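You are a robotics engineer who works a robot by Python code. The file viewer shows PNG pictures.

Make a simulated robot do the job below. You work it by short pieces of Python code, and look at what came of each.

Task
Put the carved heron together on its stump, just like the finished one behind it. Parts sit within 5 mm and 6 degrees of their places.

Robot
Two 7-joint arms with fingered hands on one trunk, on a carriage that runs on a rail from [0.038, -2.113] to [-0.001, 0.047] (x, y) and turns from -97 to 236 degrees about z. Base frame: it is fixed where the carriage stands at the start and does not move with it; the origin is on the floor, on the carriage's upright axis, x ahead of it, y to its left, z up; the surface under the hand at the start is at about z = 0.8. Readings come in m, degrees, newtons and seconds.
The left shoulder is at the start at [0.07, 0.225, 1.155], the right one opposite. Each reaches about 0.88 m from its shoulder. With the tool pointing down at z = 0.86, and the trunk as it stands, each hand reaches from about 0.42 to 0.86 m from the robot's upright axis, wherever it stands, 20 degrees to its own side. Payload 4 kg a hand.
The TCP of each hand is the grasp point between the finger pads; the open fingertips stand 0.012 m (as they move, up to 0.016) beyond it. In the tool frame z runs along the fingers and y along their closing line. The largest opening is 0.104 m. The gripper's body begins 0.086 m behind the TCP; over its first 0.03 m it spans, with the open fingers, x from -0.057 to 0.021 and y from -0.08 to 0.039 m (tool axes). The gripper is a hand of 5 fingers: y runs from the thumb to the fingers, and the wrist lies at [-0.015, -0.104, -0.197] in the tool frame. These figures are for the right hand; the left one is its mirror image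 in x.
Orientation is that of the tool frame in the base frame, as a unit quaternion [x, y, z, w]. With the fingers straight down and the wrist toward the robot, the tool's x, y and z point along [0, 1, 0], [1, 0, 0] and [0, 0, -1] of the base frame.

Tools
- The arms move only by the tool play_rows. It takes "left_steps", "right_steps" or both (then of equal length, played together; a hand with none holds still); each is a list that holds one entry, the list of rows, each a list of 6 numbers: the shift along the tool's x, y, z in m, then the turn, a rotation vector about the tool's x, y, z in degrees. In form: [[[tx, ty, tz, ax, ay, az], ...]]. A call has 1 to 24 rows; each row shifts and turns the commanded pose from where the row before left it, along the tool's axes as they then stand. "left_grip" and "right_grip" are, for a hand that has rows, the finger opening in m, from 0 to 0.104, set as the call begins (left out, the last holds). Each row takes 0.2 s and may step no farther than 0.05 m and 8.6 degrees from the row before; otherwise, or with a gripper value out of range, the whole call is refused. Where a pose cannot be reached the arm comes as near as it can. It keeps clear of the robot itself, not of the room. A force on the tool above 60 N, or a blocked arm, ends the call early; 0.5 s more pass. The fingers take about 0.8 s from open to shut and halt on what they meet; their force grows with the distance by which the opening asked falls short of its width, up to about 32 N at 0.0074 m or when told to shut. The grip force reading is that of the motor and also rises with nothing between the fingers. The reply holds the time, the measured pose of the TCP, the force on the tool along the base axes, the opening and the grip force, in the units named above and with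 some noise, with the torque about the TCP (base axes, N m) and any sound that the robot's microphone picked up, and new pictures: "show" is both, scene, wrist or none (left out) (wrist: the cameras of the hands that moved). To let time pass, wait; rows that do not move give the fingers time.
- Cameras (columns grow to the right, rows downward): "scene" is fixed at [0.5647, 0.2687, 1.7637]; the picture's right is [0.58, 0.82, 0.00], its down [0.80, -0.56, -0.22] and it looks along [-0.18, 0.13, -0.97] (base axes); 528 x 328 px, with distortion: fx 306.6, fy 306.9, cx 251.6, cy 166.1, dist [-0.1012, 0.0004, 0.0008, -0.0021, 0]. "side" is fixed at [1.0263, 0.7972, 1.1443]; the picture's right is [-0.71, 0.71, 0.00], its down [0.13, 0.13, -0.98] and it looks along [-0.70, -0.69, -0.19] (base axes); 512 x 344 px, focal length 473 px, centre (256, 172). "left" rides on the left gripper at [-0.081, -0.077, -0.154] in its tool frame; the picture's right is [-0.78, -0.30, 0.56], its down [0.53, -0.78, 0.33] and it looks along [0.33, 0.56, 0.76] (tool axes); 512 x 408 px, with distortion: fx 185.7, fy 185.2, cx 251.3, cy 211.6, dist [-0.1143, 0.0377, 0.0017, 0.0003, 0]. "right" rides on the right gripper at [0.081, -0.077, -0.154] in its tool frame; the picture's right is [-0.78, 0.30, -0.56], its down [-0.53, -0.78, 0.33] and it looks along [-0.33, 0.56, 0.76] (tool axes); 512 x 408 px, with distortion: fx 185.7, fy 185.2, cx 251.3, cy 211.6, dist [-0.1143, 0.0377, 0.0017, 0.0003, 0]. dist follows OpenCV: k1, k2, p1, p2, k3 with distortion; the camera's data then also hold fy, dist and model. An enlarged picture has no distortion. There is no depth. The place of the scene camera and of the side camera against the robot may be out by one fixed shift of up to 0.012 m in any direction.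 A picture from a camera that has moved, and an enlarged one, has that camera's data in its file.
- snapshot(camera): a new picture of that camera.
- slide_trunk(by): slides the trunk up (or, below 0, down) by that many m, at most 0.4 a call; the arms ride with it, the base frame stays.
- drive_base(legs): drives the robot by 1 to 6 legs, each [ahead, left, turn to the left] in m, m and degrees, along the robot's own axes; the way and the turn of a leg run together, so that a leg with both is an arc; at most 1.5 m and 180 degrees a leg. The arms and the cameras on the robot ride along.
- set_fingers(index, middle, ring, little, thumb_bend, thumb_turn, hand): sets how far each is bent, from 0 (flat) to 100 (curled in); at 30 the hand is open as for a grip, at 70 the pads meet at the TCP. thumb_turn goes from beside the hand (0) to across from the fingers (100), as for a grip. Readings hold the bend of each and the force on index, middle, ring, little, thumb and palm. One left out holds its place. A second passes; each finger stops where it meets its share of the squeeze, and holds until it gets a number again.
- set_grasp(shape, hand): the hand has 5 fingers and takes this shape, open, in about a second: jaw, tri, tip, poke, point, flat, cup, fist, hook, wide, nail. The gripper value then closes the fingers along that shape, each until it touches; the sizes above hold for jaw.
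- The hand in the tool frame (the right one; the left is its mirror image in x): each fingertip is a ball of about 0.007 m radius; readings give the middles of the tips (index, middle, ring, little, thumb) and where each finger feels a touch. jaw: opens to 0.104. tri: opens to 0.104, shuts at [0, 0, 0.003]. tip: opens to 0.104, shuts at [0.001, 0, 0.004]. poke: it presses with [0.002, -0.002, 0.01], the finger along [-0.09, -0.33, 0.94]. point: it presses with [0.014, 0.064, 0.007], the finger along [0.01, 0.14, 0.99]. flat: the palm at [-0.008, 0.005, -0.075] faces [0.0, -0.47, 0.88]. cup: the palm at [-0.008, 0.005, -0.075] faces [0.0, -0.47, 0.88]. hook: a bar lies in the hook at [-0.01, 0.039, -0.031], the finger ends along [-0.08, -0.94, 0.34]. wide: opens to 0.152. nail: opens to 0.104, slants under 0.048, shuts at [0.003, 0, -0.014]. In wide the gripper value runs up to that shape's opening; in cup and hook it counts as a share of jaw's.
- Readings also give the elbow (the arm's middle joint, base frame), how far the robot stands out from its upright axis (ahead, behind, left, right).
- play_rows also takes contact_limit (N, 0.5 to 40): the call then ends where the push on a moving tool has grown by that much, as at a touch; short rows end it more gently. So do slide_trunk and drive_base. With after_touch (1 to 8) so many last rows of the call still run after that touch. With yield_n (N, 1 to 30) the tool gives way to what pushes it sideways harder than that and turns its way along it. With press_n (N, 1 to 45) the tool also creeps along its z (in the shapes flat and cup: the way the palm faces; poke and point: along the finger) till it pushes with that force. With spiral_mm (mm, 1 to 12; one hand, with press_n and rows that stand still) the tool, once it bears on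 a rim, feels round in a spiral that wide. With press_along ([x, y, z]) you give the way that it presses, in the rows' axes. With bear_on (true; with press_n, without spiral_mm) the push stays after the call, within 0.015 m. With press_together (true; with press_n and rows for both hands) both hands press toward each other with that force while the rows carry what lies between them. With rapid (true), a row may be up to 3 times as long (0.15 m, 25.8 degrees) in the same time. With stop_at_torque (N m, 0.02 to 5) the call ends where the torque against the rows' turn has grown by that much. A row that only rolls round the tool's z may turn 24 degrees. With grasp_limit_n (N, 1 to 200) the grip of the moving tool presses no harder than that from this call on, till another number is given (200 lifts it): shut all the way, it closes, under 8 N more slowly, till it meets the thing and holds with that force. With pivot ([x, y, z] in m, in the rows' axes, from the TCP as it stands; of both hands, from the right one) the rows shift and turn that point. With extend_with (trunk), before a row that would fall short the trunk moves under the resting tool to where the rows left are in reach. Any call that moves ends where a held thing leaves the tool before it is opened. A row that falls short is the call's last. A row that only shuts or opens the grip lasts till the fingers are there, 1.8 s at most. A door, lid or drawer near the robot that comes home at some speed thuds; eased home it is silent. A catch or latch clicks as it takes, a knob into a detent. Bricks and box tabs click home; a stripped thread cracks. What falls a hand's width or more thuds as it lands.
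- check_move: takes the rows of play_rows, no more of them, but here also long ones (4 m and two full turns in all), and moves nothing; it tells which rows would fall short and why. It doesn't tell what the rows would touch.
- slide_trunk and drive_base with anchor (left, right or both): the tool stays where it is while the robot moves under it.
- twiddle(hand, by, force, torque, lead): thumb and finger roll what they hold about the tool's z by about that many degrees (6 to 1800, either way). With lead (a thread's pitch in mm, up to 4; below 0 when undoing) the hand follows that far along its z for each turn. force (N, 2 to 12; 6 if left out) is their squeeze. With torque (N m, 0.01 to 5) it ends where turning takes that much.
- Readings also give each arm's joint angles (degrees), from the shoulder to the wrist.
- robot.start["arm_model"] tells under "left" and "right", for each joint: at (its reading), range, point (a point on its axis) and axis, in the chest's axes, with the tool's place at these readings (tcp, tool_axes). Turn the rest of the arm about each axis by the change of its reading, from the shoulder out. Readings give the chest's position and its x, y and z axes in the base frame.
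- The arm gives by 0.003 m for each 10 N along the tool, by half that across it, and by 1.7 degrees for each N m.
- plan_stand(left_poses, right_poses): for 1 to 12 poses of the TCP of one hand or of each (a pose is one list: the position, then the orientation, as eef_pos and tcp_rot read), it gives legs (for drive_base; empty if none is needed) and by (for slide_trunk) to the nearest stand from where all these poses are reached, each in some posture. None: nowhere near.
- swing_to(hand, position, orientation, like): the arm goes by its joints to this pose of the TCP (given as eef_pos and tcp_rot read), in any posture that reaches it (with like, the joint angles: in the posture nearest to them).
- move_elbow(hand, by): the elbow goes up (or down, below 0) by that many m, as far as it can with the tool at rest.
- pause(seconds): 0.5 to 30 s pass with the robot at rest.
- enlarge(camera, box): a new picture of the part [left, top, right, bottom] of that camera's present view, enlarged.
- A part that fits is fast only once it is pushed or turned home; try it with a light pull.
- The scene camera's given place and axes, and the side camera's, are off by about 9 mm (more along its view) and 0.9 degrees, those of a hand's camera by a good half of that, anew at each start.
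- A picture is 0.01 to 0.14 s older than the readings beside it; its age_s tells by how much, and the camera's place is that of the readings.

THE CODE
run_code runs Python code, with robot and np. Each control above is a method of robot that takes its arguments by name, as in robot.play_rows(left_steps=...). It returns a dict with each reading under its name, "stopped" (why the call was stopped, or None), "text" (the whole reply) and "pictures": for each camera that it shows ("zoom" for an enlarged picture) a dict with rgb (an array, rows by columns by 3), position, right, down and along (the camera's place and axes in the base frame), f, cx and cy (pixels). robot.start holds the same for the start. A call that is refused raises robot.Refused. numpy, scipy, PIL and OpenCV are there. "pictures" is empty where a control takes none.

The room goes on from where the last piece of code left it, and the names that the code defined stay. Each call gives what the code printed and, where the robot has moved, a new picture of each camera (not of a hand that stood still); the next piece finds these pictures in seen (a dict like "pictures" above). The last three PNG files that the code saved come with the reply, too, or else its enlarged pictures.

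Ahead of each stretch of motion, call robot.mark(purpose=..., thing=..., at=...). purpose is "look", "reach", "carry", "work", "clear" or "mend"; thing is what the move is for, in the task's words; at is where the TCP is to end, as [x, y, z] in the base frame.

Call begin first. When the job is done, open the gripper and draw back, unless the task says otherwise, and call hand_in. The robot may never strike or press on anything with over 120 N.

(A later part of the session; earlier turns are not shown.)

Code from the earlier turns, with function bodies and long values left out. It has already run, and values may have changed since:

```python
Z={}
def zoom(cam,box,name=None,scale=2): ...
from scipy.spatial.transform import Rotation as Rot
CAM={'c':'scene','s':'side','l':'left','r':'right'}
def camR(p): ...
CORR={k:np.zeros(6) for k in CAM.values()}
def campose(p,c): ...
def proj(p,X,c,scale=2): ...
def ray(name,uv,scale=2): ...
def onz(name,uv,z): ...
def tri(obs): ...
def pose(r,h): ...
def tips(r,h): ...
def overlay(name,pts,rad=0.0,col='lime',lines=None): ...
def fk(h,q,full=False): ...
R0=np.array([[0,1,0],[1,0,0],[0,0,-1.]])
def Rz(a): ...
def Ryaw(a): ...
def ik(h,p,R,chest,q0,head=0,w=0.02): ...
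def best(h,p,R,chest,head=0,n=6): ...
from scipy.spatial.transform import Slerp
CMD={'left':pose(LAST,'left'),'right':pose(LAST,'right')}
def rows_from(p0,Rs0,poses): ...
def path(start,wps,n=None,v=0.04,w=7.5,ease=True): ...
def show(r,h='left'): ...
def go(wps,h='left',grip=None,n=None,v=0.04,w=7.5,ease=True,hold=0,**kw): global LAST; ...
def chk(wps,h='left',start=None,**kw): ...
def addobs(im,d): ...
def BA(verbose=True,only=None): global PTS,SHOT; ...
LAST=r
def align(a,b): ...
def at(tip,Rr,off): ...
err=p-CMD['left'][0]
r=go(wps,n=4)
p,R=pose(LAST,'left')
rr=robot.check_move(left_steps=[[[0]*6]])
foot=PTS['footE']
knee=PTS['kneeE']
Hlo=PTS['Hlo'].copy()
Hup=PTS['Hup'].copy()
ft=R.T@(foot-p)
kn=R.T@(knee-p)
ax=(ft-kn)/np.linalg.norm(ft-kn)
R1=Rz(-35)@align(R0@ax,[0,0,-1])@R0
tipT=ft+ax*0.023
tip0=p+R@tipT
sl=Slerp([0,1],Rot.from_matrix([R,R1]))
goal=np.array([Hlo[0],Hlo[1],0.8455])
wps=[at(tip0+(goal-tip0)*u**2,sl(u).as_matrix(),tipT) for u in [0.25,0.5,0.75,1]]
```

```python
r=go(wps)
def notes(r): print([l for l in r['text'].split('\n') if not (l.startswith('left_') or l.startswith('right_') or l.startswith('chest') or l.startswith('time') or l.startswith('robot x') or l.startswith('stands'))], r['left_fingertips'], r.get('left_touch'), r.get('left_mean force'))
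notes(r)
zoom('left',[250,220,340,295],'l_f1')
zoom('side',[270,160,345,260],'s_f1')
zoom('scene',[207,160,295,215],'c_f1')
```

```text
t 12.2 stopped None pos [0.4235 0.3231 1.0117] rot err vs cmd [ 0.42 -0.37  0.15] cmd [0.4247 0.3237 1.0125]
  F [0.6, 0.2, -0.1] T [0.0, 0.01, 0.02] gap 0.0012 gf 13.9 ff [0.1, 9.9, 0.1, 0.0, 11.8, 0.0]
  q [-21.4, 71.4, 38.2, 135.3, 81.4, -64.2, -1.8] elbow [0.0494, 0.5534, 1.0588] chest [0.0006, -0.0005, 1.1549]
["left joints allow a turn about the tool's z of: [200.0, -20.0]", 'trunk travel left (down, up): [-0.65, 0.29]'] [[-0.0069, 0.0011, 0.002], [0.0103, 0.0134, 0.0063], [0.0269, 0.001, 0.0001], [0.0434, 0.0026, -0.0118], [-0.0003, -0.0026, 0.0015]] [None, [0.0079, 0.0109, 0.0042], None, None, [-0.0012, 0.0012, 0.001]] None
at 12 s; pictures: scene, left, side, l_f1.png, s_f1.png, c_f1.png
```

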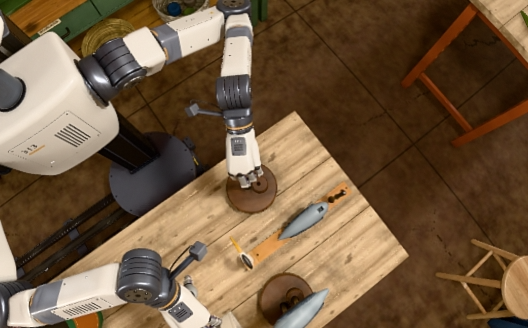

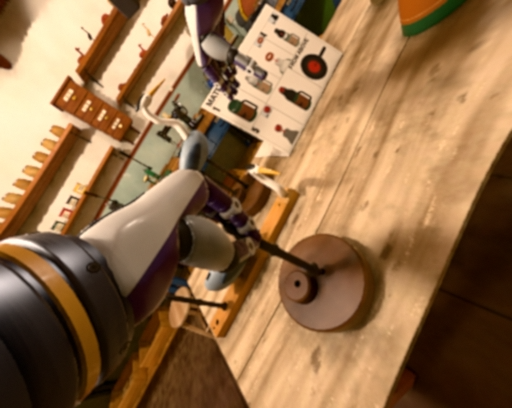

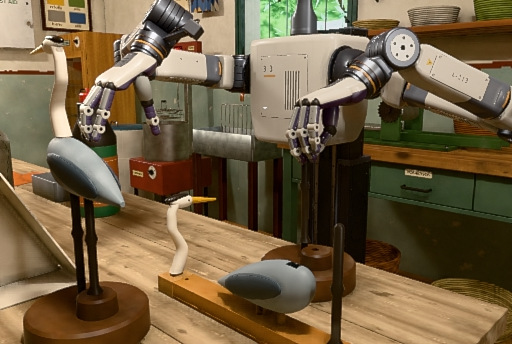

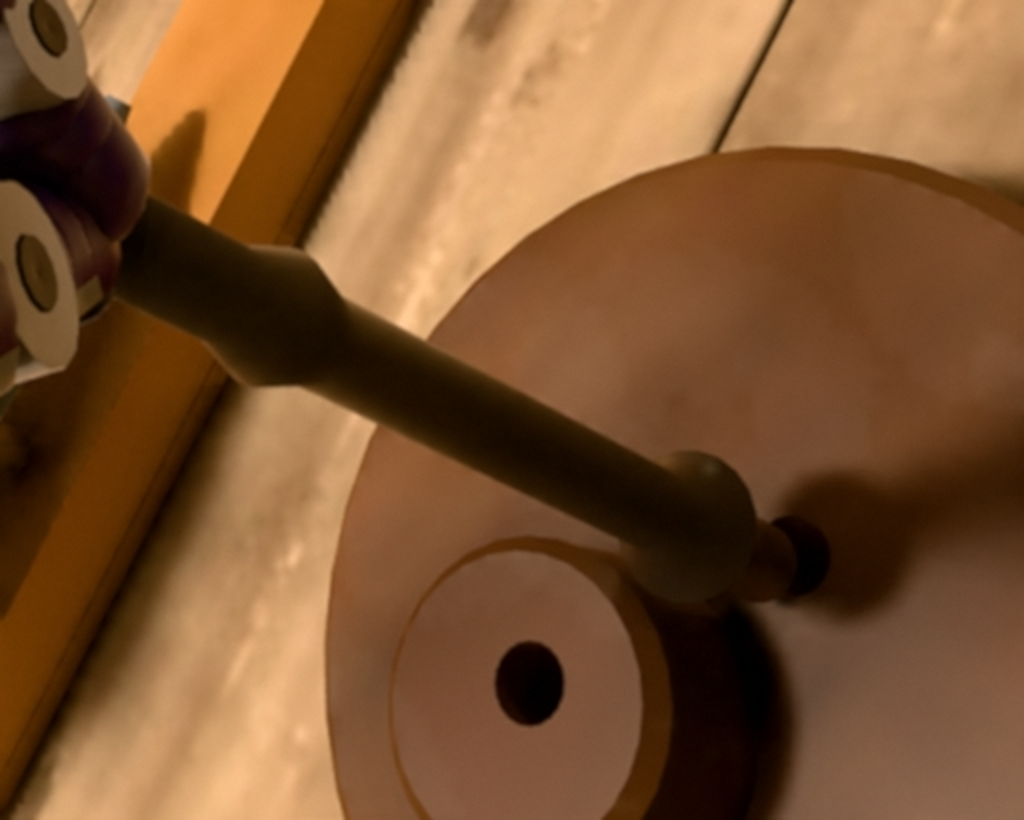

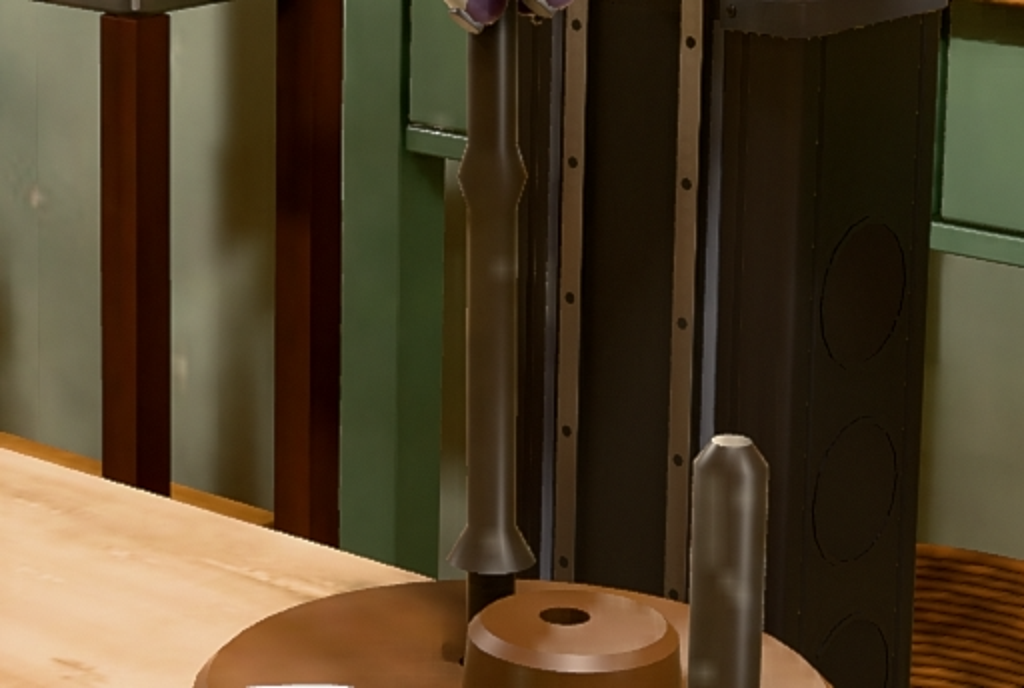

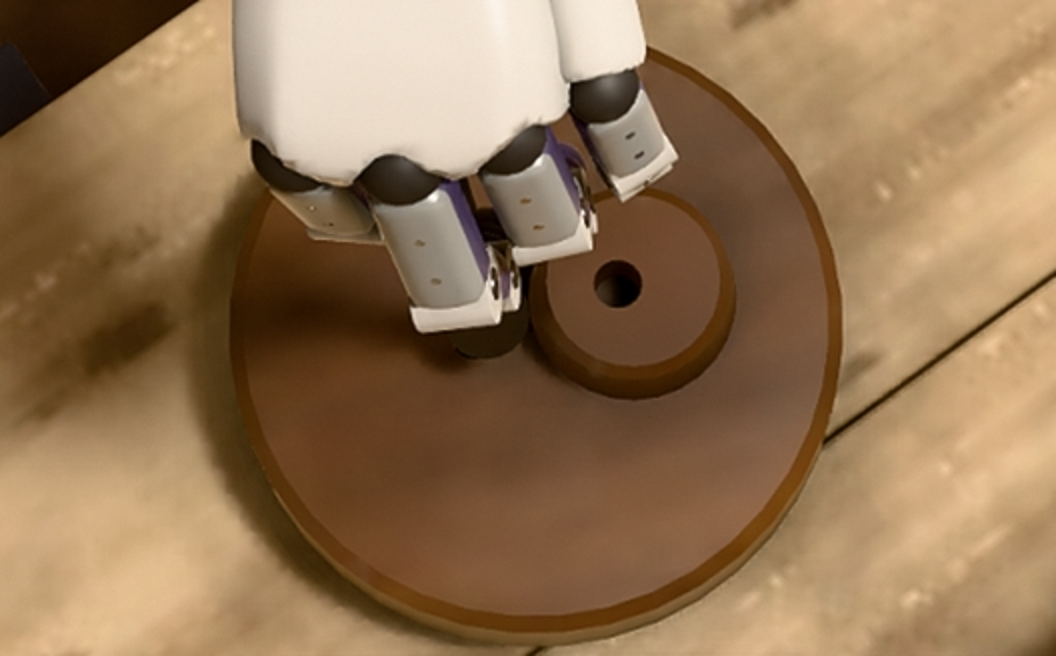

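```python
addobs('l_f1',{'Hup':(530,683),'footF':(689,526),'kneeF':(274,315),'Hlo':(794,558)}); addobs('s_f1',{'footF':(491,557),'kneeF':(493,177),'Hup':(565,616)}); addobs('c_f1',{'footF':(486,316)})
BA(only=['Hup','Hlo','footF','kneeF'])
foot=PTS['footF']; knee=PTS['kneeF']; Hlo=PTS['Hlo'].copy()
a=(foot-knee)/np.linalg.norm(foot-knee); print('axis',a,'tip',foot+a*0.023,'off',foot+a*0.023-Hlo)
```

```text
scene [ -1.5699   3.8308 -12.4212] [-0.0411 -0.9749 -0.3925]
side [  4.9236   7.9302 -12.822 ] [-0.2549 -0.3105  0.1431]
left [ 1.7932  6.3729 -1.7564] [ 0.3091 -0.2133 -0.461 ]
right [ 2.0265  0.6074 12.9818] [ 0.1123 -0.7417 -0.4716]
Hup [0.4467 0.3577 0.8646] sd [0.5 0.5 0.5] {'c_stump': (1, 0), 'l_stump': (0, 0), 's_legs': (-1, 0), 'l_d1': (0, 0), 's_d1': (1, 0), 'l_e1': (0, -1), 'l_f1': (2, 1), 's_f1': (0, 0)}
Hlo [0.4332 0.3222 0.8397] sd [0.6 0.5 0.9] {'c_stump': (1, 0), 'l_stump': (1, 0), 'c_d1': (1, 0), 'l_e1': (0, 1), 'l_f1': (0, -1)}
footF [0.4342 0.3248 0.8677] sd [0.6 0.5 0.7] {'l_f1': (-1, 0), 's_f1': (0, 1), 'c_f1': (-3, -1)}
kneeF [0.4341 0.3225 0.9643] sd [0.7 0.5 0.6] {'l_f1': (0, 1), 's_f1': (-2, -1)}
axis [ 0.0011  0.0241 -0.9997] tip [0.4342 0.3254 0.8447] off [0.001  0.0031 0.005 ]
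at 12 s; pictures: none, as the robot has not moved
```

```python
def rigid(cmd,src,dst,dR):
    # move the commanded pose so that world point src goes to dst, turned by dR about it
    return (dst+dR@(cmd[0]-src),dR@cmd[1])
tip=foot+a*0.023
dR=align(a,[0,0,-1])
w1=rigid(CMD['left'],tip,np.array([Hlo[0],Hlo[1],0.8432]),dR)
r=go([w1],n=2,hold=1)
w2=(w1[0]-[0,0,0.028],w1[1])
r=go([w2],n=7,ease=False,contact_limit=4)
notes(r)
zoom('left',[250,220,340,295],'l_g1')
zoom('side',[270,160,345,260],'s_g1')
```

```text
t 13.0 stopped None pos [0.4232 0.3259 1.011 ] rot err vs cmd [ 0.3  -0.29  0.22] cmd [0.4238 0.3246 1.0111]
  F [-0.2, 0.5, -0.3] T [0.01, 0.0, 0.02] gap 0.0005 gf 14.0 ff [0.0, 10.6, 0.1, 0.1, 11.0, 0.0]
  q [-21.5, 70.1, 38.7, 134.8, 82.5, -64.4, -2.9] elbow [0.0454, 0.5494, 1.051] chest [0.0004, -0.0004, 1.1549]
t 14.1 stopped stopped in row 3 (left hand): the force on the tool changed by as much as was asked; the commanded pose now lies on the row's line, as far along as the tool got pos [0.422  0.325  1.0093] rot err vs cmd [0. 0. 0.] cmd [0.422  0.325  1.0093]
  F [0.0, 0.1, 0.0] T [-0.01, -0.01, 0.02] gap 0.0 gf 18.0 ff [17.5, 15.4, 0.0, 0.1, 14.3, 0.1]
  q [-21.6, 69.8, 38.4, 134.8, 82.1, -64.2, -3.0] elbow [0.0447, 0.5477, 1.0519] chest [0.0004, -0.0005, 1.1548]
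["left joints allow a turn about the tool's z of: [190.0, -30.0]", 'trunk travel left (down, up): [-0.649, 0.291]', "stopped in row 3 (left hand): the force on the tool changed by as much as was asked; the commanded pose now lies on the row's line, as far along as the tool got"] [[-0.0045, 0.0006, 0.0016], [0.0129, 0.0141, 0.0064], [0.0269, 0.001, 0.0001], [0.0434, 0.0026, -0.0118], [0.0014, -0.0024, 0.0008]] [[-0.0026, 0.0039, 0.004], [0.0088, 0.0115, 0.0064], None, None, [0.0008, 0.001, 0.0017]] None
at 14 s; pictures: scene, left, side, l_g1.png, s_g1.png
```

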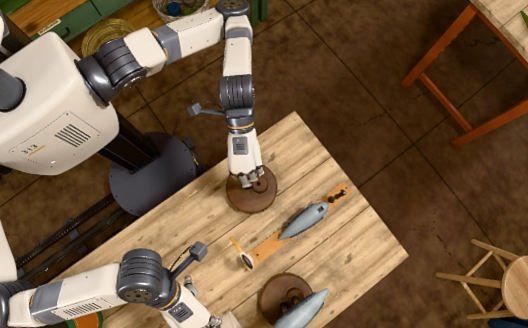

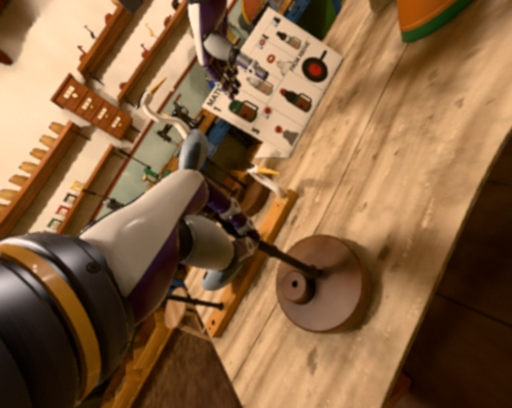

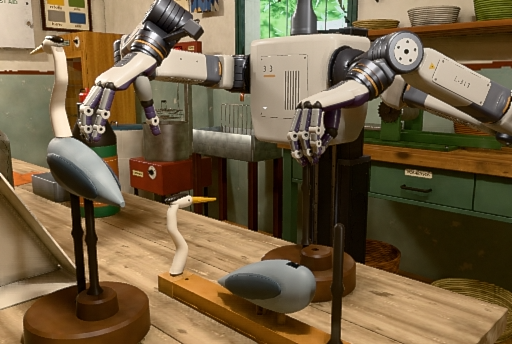

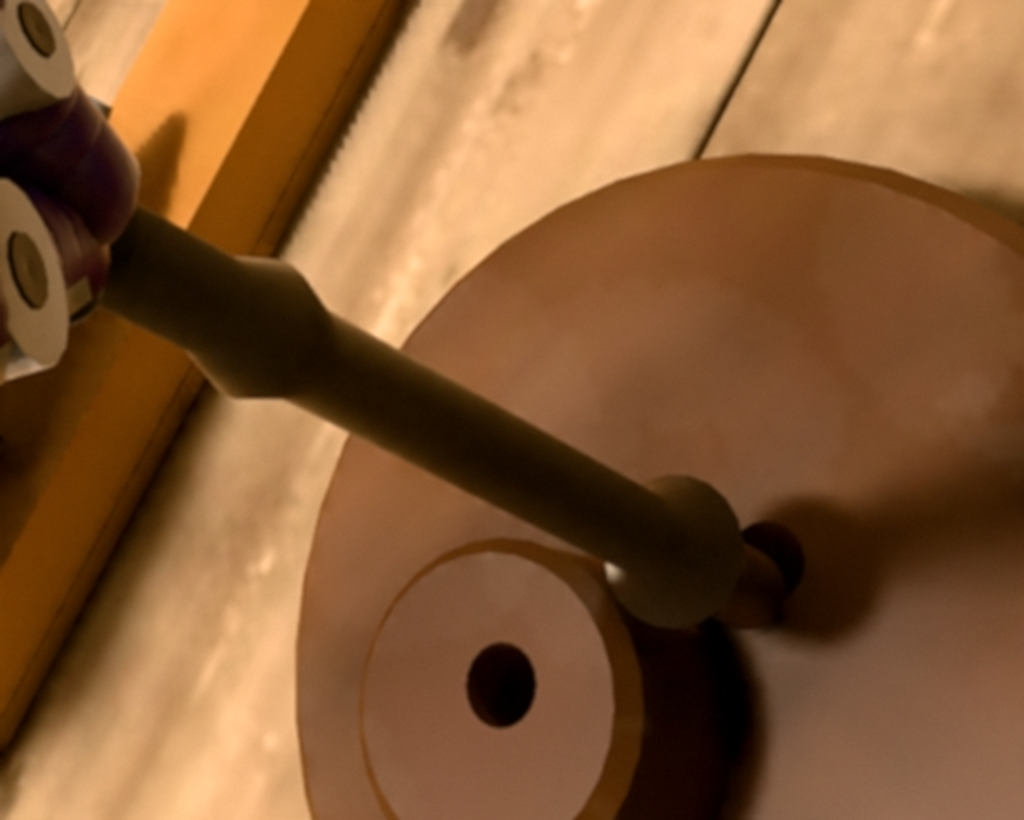

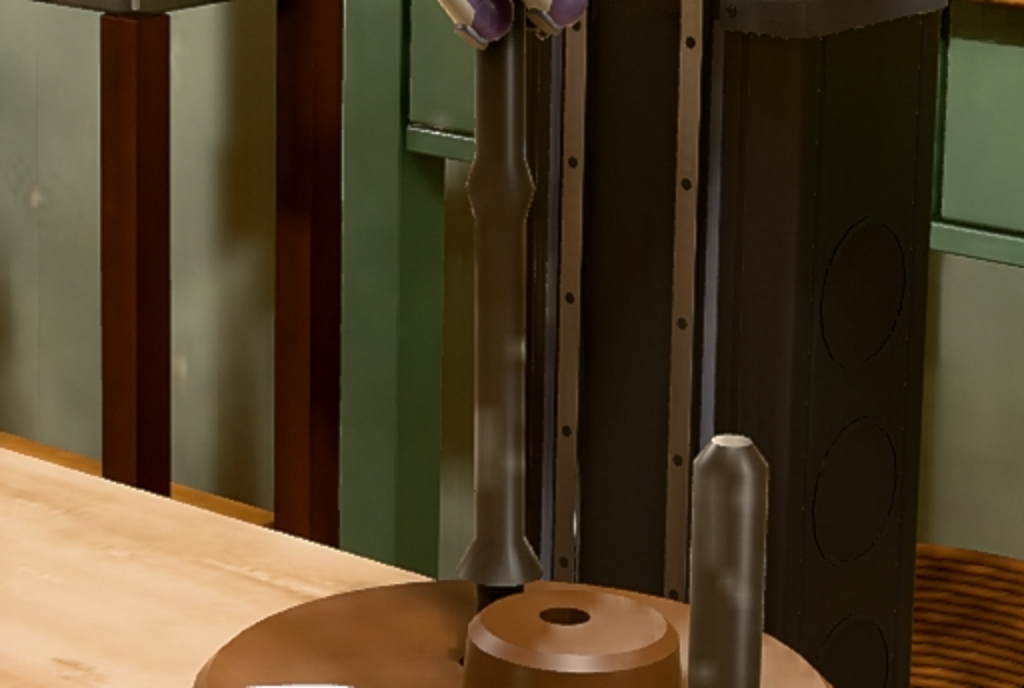

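```python
zoom('scene',[207,160,295,215],'c_g1')
addobs('l_g1',{'Hup':(501,685),'footG':(673,551),'kneeG':(259,327),'Hlo':(768,562)}); addobs('s_g1',{'footG':(500,571),'kneeG':(501,189)})
BA(only=['Hup','Hlo','footG','kneeG'])
foot=PTS['footG']; knee=PTS['kneeG']; Hlo=PTS['Hlo'].copy()
a=(foot-knee)/np.linalg.norm(foot-knee); print('axis',a,'tip',foot+a*0.023,'off',foot+a*0.023-Hlo)
overlay('c_g1',[foot],0.0108)
```

```text
scene [ -1.8729   3.5009 -12.3352] [-0.0636 -0.9501 -0.3876]
side [  4.8477   7.8759 -12.916 ] [-0.2611 -0.3047  0.1397]
left [ 1.8196  6.5116 -1.6385] [ 0.3375 -0.2271 -0.4637]
right [ 2.0139  0.5953 12.9861] [ 0.1112 -0.7402 -0.4606]
Hup [0.4468 0.3578 0.8646] sd [0.5 0.4 0.5] {'c_stump': (1, 0), 'l_stump': (0, 0), 's_legs': (-1, 0), 'l_d1': (0, 0), 's_d1': (1, 0), 'l_e1': (-1, -1), 'l_f1': (1, 1), 's_f1': (0, 0), 'l_g1': (1, 0)}
Hlo [0.4332 0.3223 0.8395] sd [0.6 0.5 0.8] {'c_stump': (1, 0), 'l_stump': (1, 1), 'c_d1': (1, 0), 'l_e1': (0, 1), 'l_f1': (1, -1), 'l_g1': (-1, 0)}
footG [0.4328 0.3269 0.8644] sd [0.6 0.5 0.7] {'l_g1': (0, -1), 's_g1': (1, 0)}
kneeG [0.4333 0.3247 0.9614] sd [0.7 0.5 0.6] {'l_g1': (0, 1), 's_g1': (-1, -1)}
axis [-0.0059  0.0224 -0.9997] tip [0.4326 0.3274 0.8414] off [-0.0006  0.0051  0.0019]
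at 14 s; pictures: c_g1.png
```

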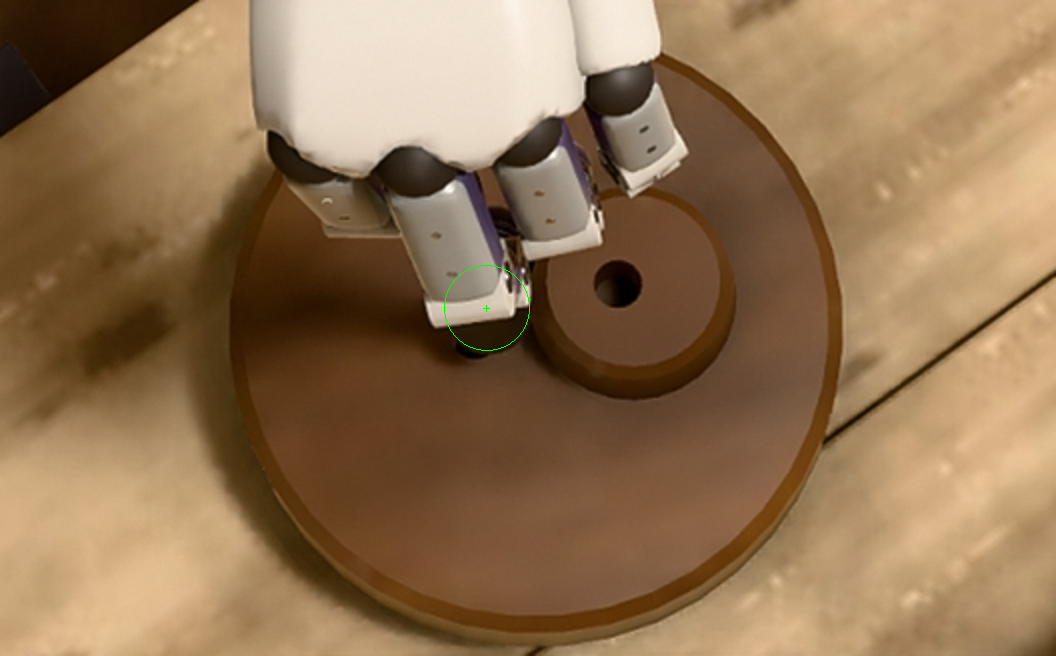

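```python
c=CMD['left']
r=go([(c[0]+[0.0006,-0.005,0.0],c[1])],n=2,hold=1)
notes(r)
zoom('left',[250,220,340,295],'l_h1')
zoom('side',[270,160,345,260],'s_h1')
```

```text
t 15.0 stopped None pos [0.4237 0.3189 1.0093] rot err vs cmd [0.1  0.05 0.01] cmd [0.4226 0.32   1.0093]
  F [-0.1, -0.1, -0.8] T [0.02, 0.04, 0.01] gap 0.0 gf 14.3 ff [18.5, 16.8, 0.0, 0.0, 0.0, 0.1]
  q [-21.2, 70.8, 37.5, 135.3, 81.5, -63.5, -1.6] elbow [0.0456, 0.5507, 1.0546] chest [0.0005, -0.0004, 1.1549]
["left joints allow a turn about the tool's z of: [200.0, -20.0]", 'trunk travel left (down, up): [-0.649, 0.291]'] [[-0.0058, 0.0017, 0.0024], [0.0121, 0.0129, 0.0075], [0.027, -0.0002, -0.0001], [0.0431, 0.0024, -0.0118], [0.0004, -0.0018, 0.0004]] [[-0.0026, 0.003, 0.0059], [0.009, 0.0108, 0.0063], None, None, None] None
at 15 s; pictures: scene, left, side, l_h1.png, s_h1.png
```

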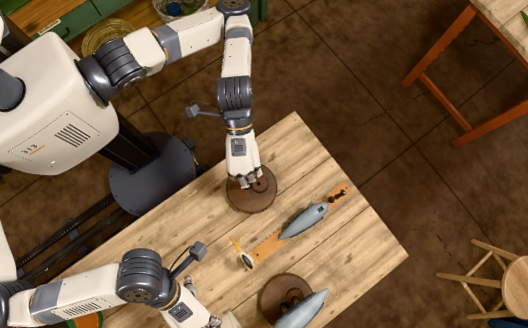

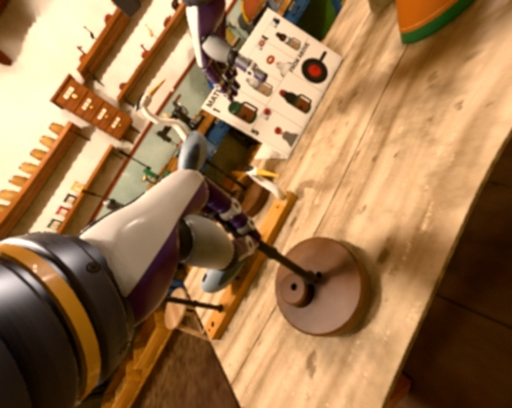

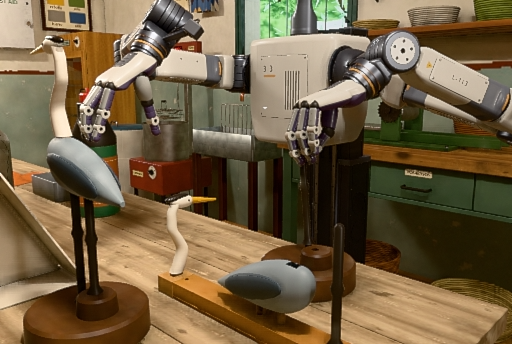

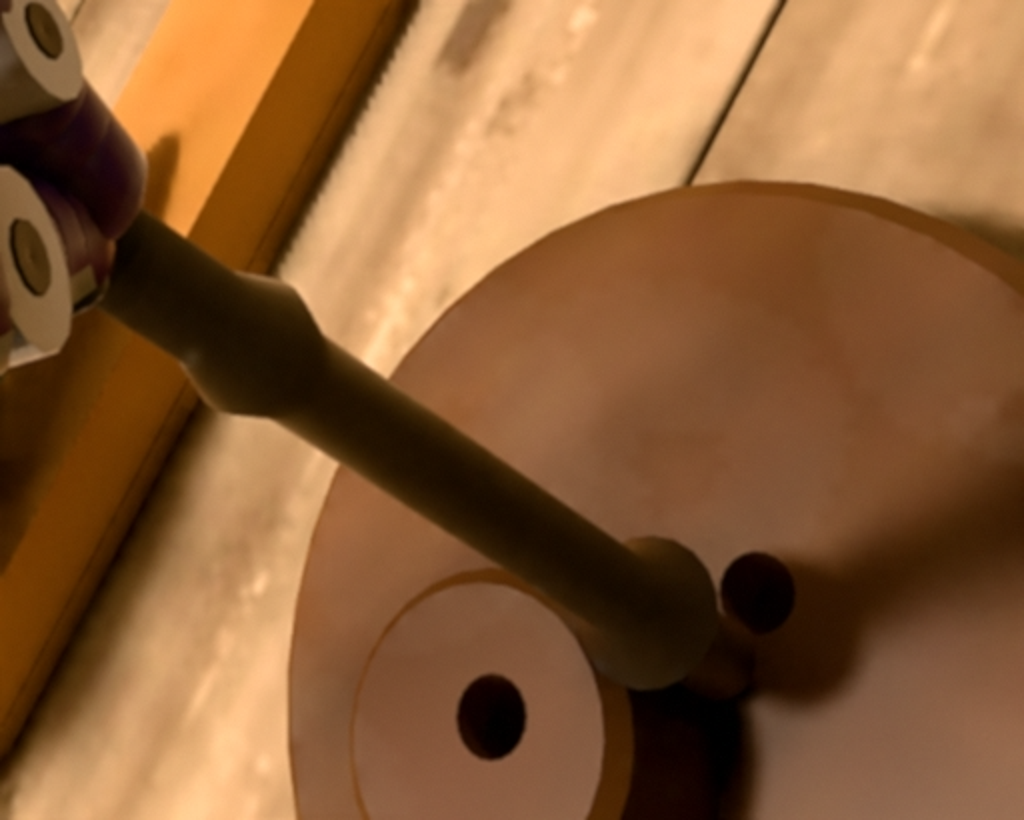

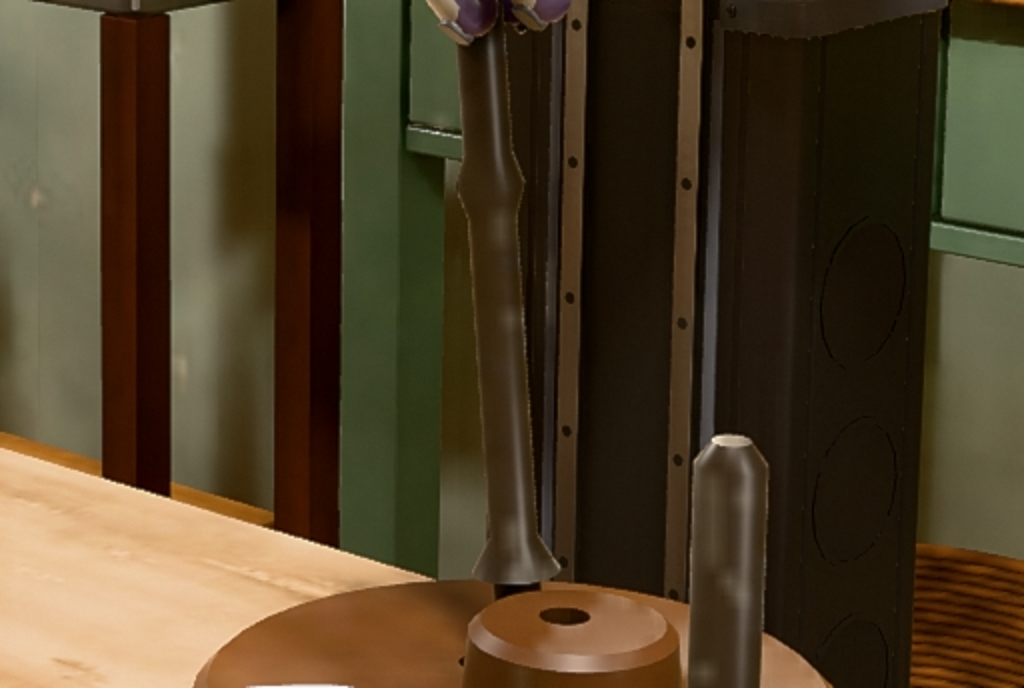

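```python
addobs('l_h1',{'Hup':(491,716),'footH':(650,613),'kneeH':(255,345),'Hlo':(758,592)}); addobs('s_h1',{'footH':(517,569),'kneeH':(491,186)})
BA(only=['Hup','Hlo','footH','kneeH'])
foot=PTS['footH']; knee=PTS['kneeH']; Hlo=PTS['Hlo'].copy()
a=(foot-knee)/np.linalg.norm(foot-knee); print('axis',a,'tip',foot+a*0.023,'off',foot+a*0.023-Hlo)
p,R=pose(LAST,'left'); ft=R.T@(foot-p); kn=R.T@(knee-p); ax=R.T@a; print(ax,ft,kn-ax*(kn[2]-0.003)/ax[2])
zoom('left',[200,180,290,280],'l_h2')
zoom('side',[275,115,345,175],'s_h2')
print(LAST['text'])
```

```text
scene [ -1.9028   3.351  -12.3198] [-0.0739 -0.9465 -0.3855]
side [  4.7829   7.8315 -12.978 ] [-0.266  -0.2994  0.1381]
left [ 1.7954  6.5456 -1.5889] [ 0.3463 -0.2277 -0.4664]
right [ 1.9997  0.5979 12.9908] [ 0.1118 -0.7377 -0.4564]
Hup [0.4468 0.3578 0.8646] sd [0.5 0.4 0.5] {'c_stump': (1, 0), 'l_stump': (0, 0), 's_legs': (-1, 0), 'l_d1': (0, 0), 's_d1': (0, 0), 'l_e1': (-1, -1), 'l_f1': (1, 1), 's_f1': (0, 0), 'l_g1': (1, 0), 'l_h1': (0, 0)}
Hlo [0.4333 0.3223 0.8395] sd [0.6 0.5 0.8] {'c_stump': (1, 0), 'l_stump': (1, 1), 'c_d1': (1, 0), 'l_e1': (0, 1), 'l_f1': (1, -1), 'l_g1': (-1, 0), 'l_h1': (0, 0)}
footH [0.4316 0.3314 0.8657] sd [0.6 0.5 0.7] {'l_h1': (0, -1), 's_h1': (1, 0)}
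kneeH [0.4334 0.3221 0.9616] sd [0.6 0.5 0.6] {'l_h1': (0, 0), 's_h1': (0, 0)}
axis [-0.0181  0.0973 -0.9951] tip [0.4312 0.3337 0.8428] off [-0.002   0.0114  0.0033]
[-0.0467 -0.2846  0.9575] [-0.0021 -0.0318  0.1408] [0.0046 0.0091 0.003 ]
time: 15.0
left_eef_pos: [0.4237, 0.3189, 1.0093]
left_tcp_rot: [0.879, 0.461, 0.103, 0.069]
left_wrist_force: [-0.1, -0.1, -0.8]
left_torque: [0.02, 0.04, 0.01]
left_finger_gap: 0.0
left_finger_force: 14.3
left_shape: jaw
left_bend: [72.0, 63.0, 72.0, 71.0, 73.0, 100.0]
left_finger forces: [18.5, 16.8, 0.0, 0.0, 0.0, 0.1]
left_fingertips: [[-0.0058, 0.0017, 0.0024], [0.0121, 0.0129, 0.0075], [0.027, -0.0002, -0.0001], [0.0431, 0.0024, -0.0118], [0.0004, -0.0018, 0.0004]]
left_touch: [[-0.0026, 0.003, 0.0059], [0.009, 0.0108, 0.0063], -, -, -]
left_joint angles: [-21.2, 70.8, 37.5, 135.3, 81.5, -63.5, -1.6]
left_elbow: [0.0456, 0.5507, 1.0546]
right_eef_pos: [0.6201, 0.0795, 1.0488]
right_tcp_rot: [0.708, 0.707, -0.001, 0.001]
right_wrist_force: [0.7, 0.1, -0.1]
right_torque: [-0.02, -0.01, 0.01]
right_finger_gap: 0.1039
right_finger_force: 0.0
right_shape: jaw
right_bend: [30.0, 30.0, 30.0, 30.0, 30.0, 97.0]
right_finger forces: [0.0, 0.1, 0.1, 0.0, 0.0, 0.0]
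right_fingertips: [[0.0062, 0.0577, 0.0032], [-0.0102, 0.0596, 0.0038], [-0.0282, 0.0592, 0.0003], [-0.0427, 0.0575, -0.0188], [0.0003, -0.0589, 0.0023]]
right_joint angles: [94.4, 4.4, -80.0, 77.7, -123.2, 89.4, -109.4]
right_elbow: [0.4104, -0.2311, 1.1851]
left joints allow a turn about the tool's z of: [200.0, -20.0]
trunk travel left (down, up): [-0.649, 0.291]
robot x, y, heading: [-0.0007, 0.0015, 0.2]
stands out: [0.696, 0.228, 0.626, 2.335]
chest position: [0.0005, -0.0004, 1.1549]
chest axes: [[1.0, 0.0, 0.0], [0.0, 1.0, -0.0001], [0.0, 0.0001, 1.0]]
at 15 s; pictures: l_h2.png, s_h2.png
```

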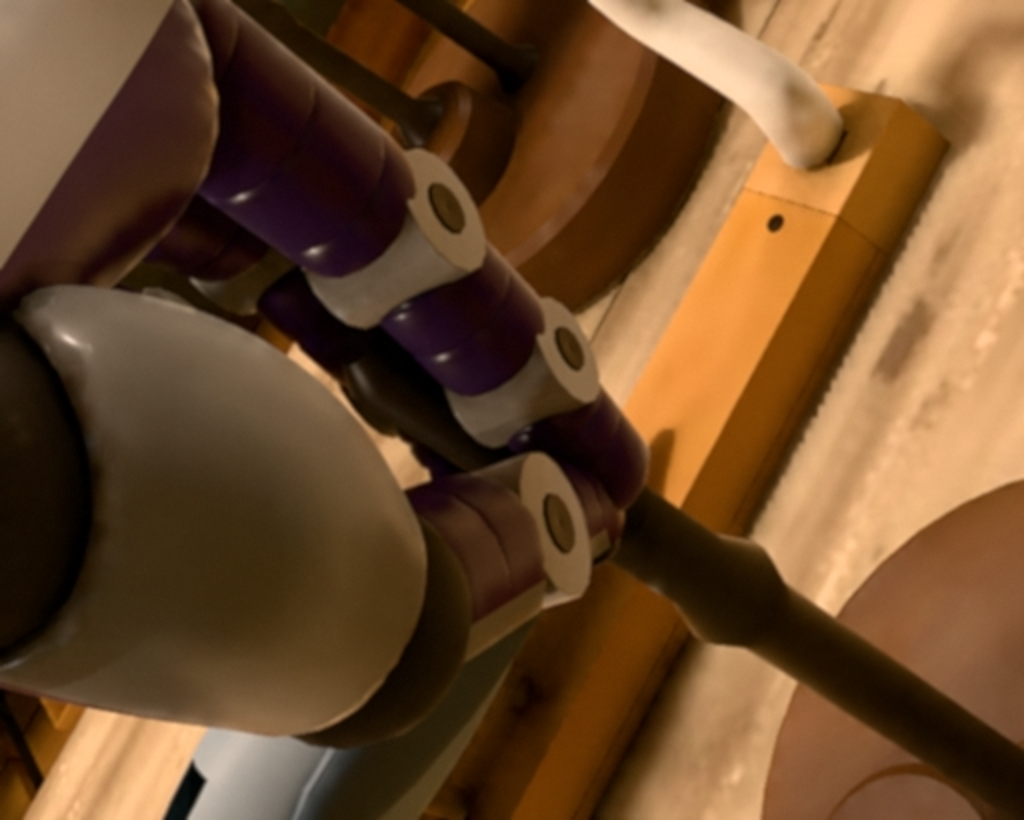

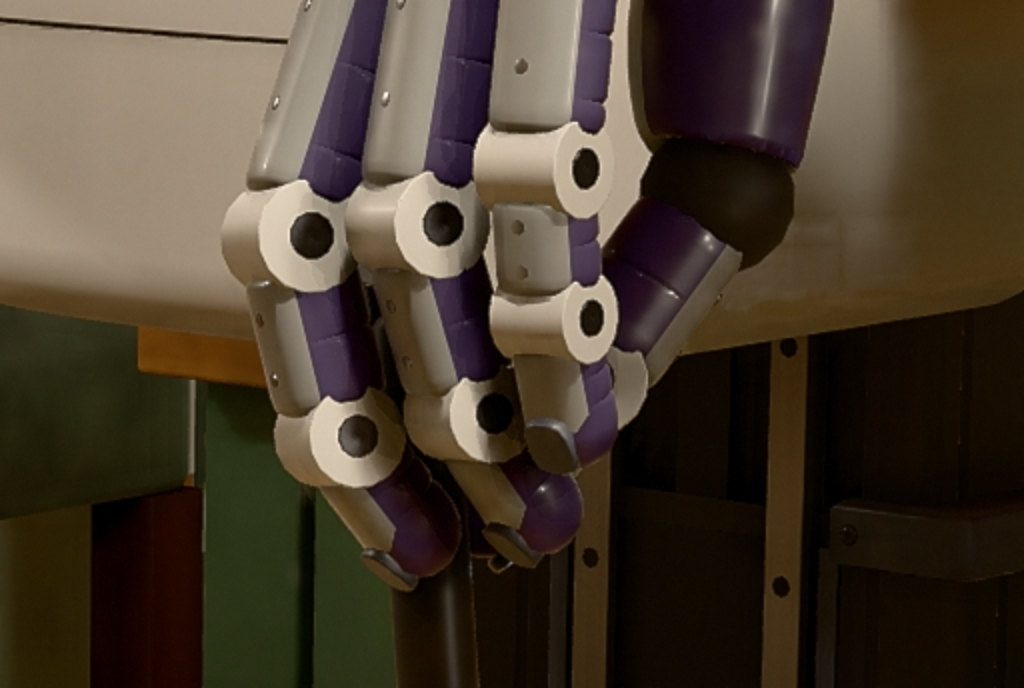

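```python
tip=foot+a*0.023
dR=align(a,[0,0,-1])
w1=rigid((p,R),tip,np.array([Hlo[0],Hlo[1],0.8435]),dR)
# keep my record of the commanded pose at the measured one: relative rows only
CMD['left']=(p.copy(),R.copy())
r=go([w1],n=3,hold=1,grasp_limit_n=11)
notes(r); print(r['left_bend'])
zoom('left',[250,225,340,300],'l_i1')
zoom('side',[270,160,345,260],'s_i1')
```

```text
t 16.0 stopped None pos [0.4224 0.3253 1.0118] rot err vs cmd [-0.11 -0.28 -0.1 ] cmd [0.4227 0.3238 1.0104]
  F [0.1, -0.3, -0.2] T [0.03, 0.01, 0.01] gap 0.0 gf 7.7 ff [12.2, 11.0, 0.1, 0.0, 0.0, 0.0]
  q [-21.5, 65.2, 39.6, 133.4, 85.6, -63.1, -6.2] elbow [0.038, 0.5391, 1.0266] chest [0.0004, -0.0003, 1.1549]
["left joints allow a turn about the tool's z of: [190.0, -30.0]", 'trunk travel left (down, up): [-0.649, 0.291]'] [[-0.0069, 0.0002, 0.0031], [0.0121, 0.0129, 0.0075], [0.027, -0.0002, -0.0001], [0.0431, 0.0024, -0.0118], [-0.0004, -0.0037, 0.0022]] [[-0.0022, 0.0031, 0.0061], [0.0077, 0.0097, 0.0069], None, None, None] None
[72.0, 63.0, 72.0, 71.0, 72.0, 100.0]
at 16 s; pictures: scene, left, side, l_i1.png, s_i1.png
```

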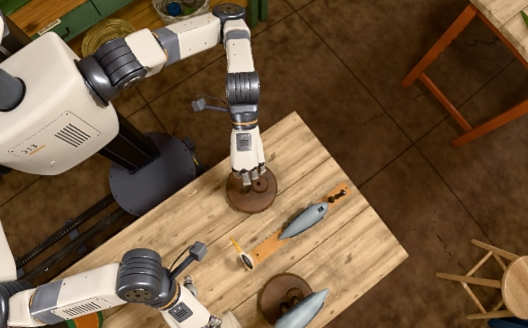

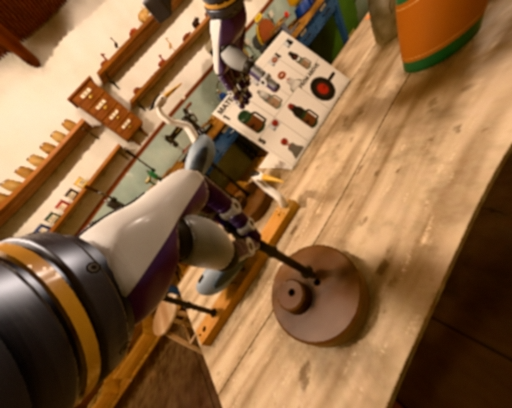

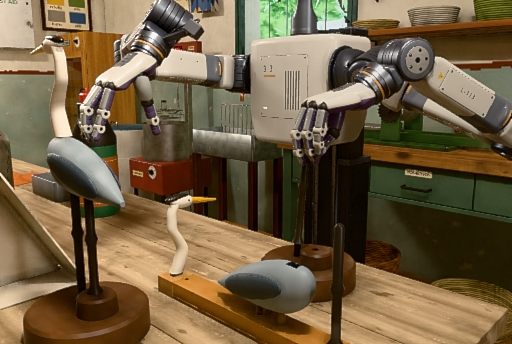

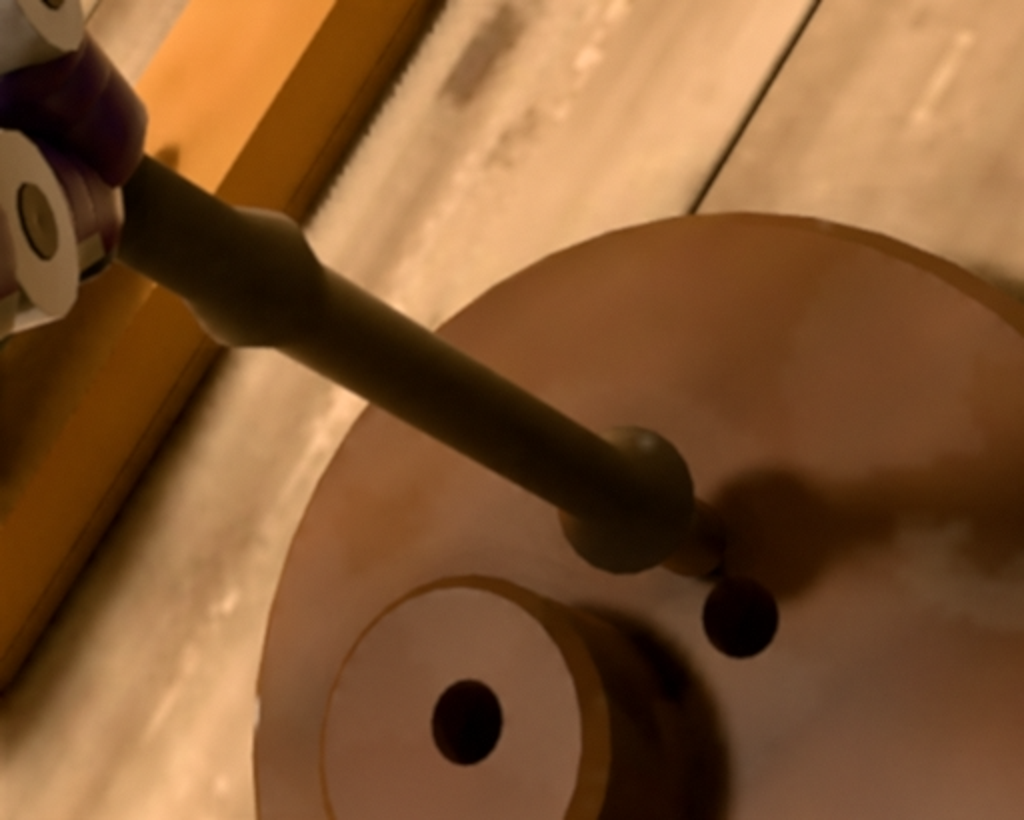

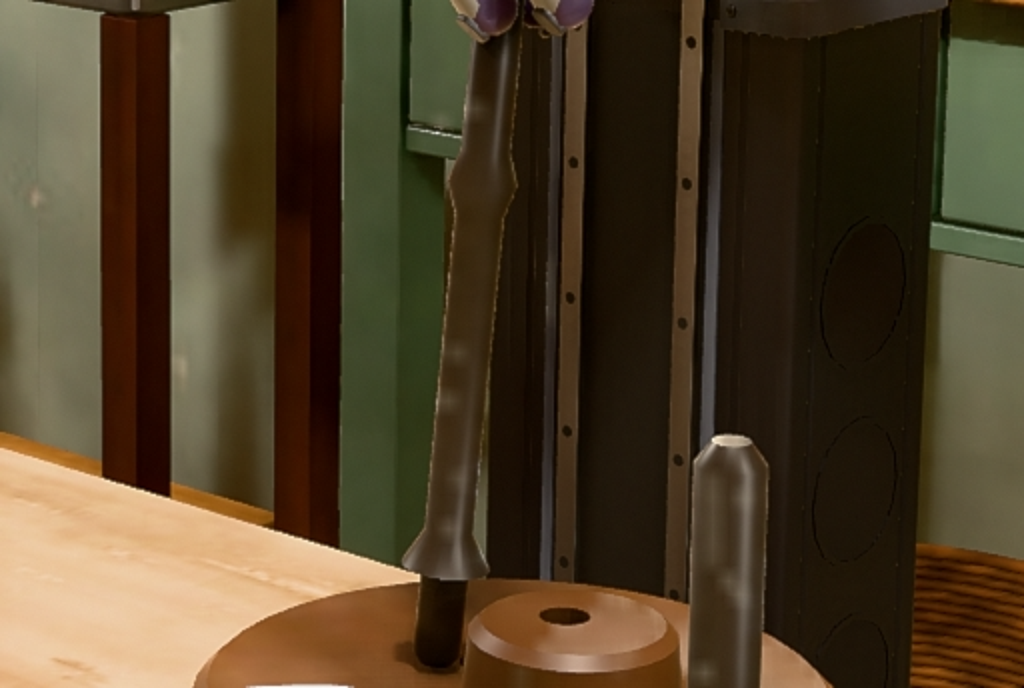

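```python
def meas(tag,lim,lf,lk,sim,sf,sk,extra,hole='Hlo'):
    global foot,knee,a,tip,p,R,Hlo,Hup
    addobs(lim,dict(extra,**{'foot'+tag:lf,'knee'+tag:lk})); addobs(sim,{'foot'+tag:sf,'knee'+tag:sk})
    BA(verbose=False)
    foot=PTS['foot'+tag]; knee=PTS['knee'+tag]; Hlo=PTS['Hlo'].copy(); Hup=PTS['Hup'].copy()
    a=(foot-knee)/np.linalg.norm(foot-knee); tip=foot+a*0.023
    p,R=pose(LAST,'left')
    print('axis',a,'foot',foot,'tip',tip,'off',tip-PTS[hole],'foot in tool',R.T@(foot-p),'len',np.linalg.norm(foot-knee))
meas('I','l_i1',(626,499),(255,277),'s_i1',(445,564),(483,186),{'Hup':(467,722),'Hlo':(741,617)})
dR=align(a,[0,0,-1])
CMD['left']=(p.copy(),R.copy())
w1=rigid((p,R),tip,np.array([Hlo[0],Hlo[1],0.8435]),dR)
r=go([w1],n=3,hold=1)
notes(r); print(r['left_bend'])
zoom('left',[250,225,340,300],'l_j1')
zoom('side',[270,160,345,260],'s_j1')
```

```text
axis [ 0.0651 -0.0438 -0.9969] foot [0.4425 0.3172 0.8664] tip [0.444  0.3162 0.8434] off [ 0.0108 -0.006   0.0038] foot in tool [-0.0026 -0.0218  0.1454] len 0.09617210756208561
t 17.0 stopped None pos [0.4231 0.324  1.0122] rot err vs cmd [ 0.08 -0.02  0.  ] cmd [0.4226 0.3238 1.0132]
  F [0.0, -0.5, 0.0] T [-0.01, -0.02, -0.01] gap 0.0 gf 8.0 ff [10.3, 9.1, 0.1, 0.0, 0.0, 0.0]
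  q [-20.5, 70.7, 37.8, 132.6, 86.1, -64.5, -2.8] elbow [0.0506, 0.5516, 1.053] chest [0.0006, -0.0006, 1.1549]
["left joints allow a turn about the tool's z of: [190.0, -40.0]", 'trunk travel left (down, up): [-0.649, 0.291]'] [[-0.0059, 0.0009, 0.0027], [0.0126, 0.0113, 0.0067], [0.027, -0.0002, -0.0001], [0.0431, 0.0024, -0.0118], [-0.0001, -0.003, 0.0011]] [[-0.0023, 0.0021, 0.0054], [0.0089, 0.0106, 0.0065], None, None, None] None
[72.0, 64.0, 72.0, 71.0, 71.0, 100.0]
at 17 s; pictures: scene, left, side, l_j1.png, s_j1.png
```

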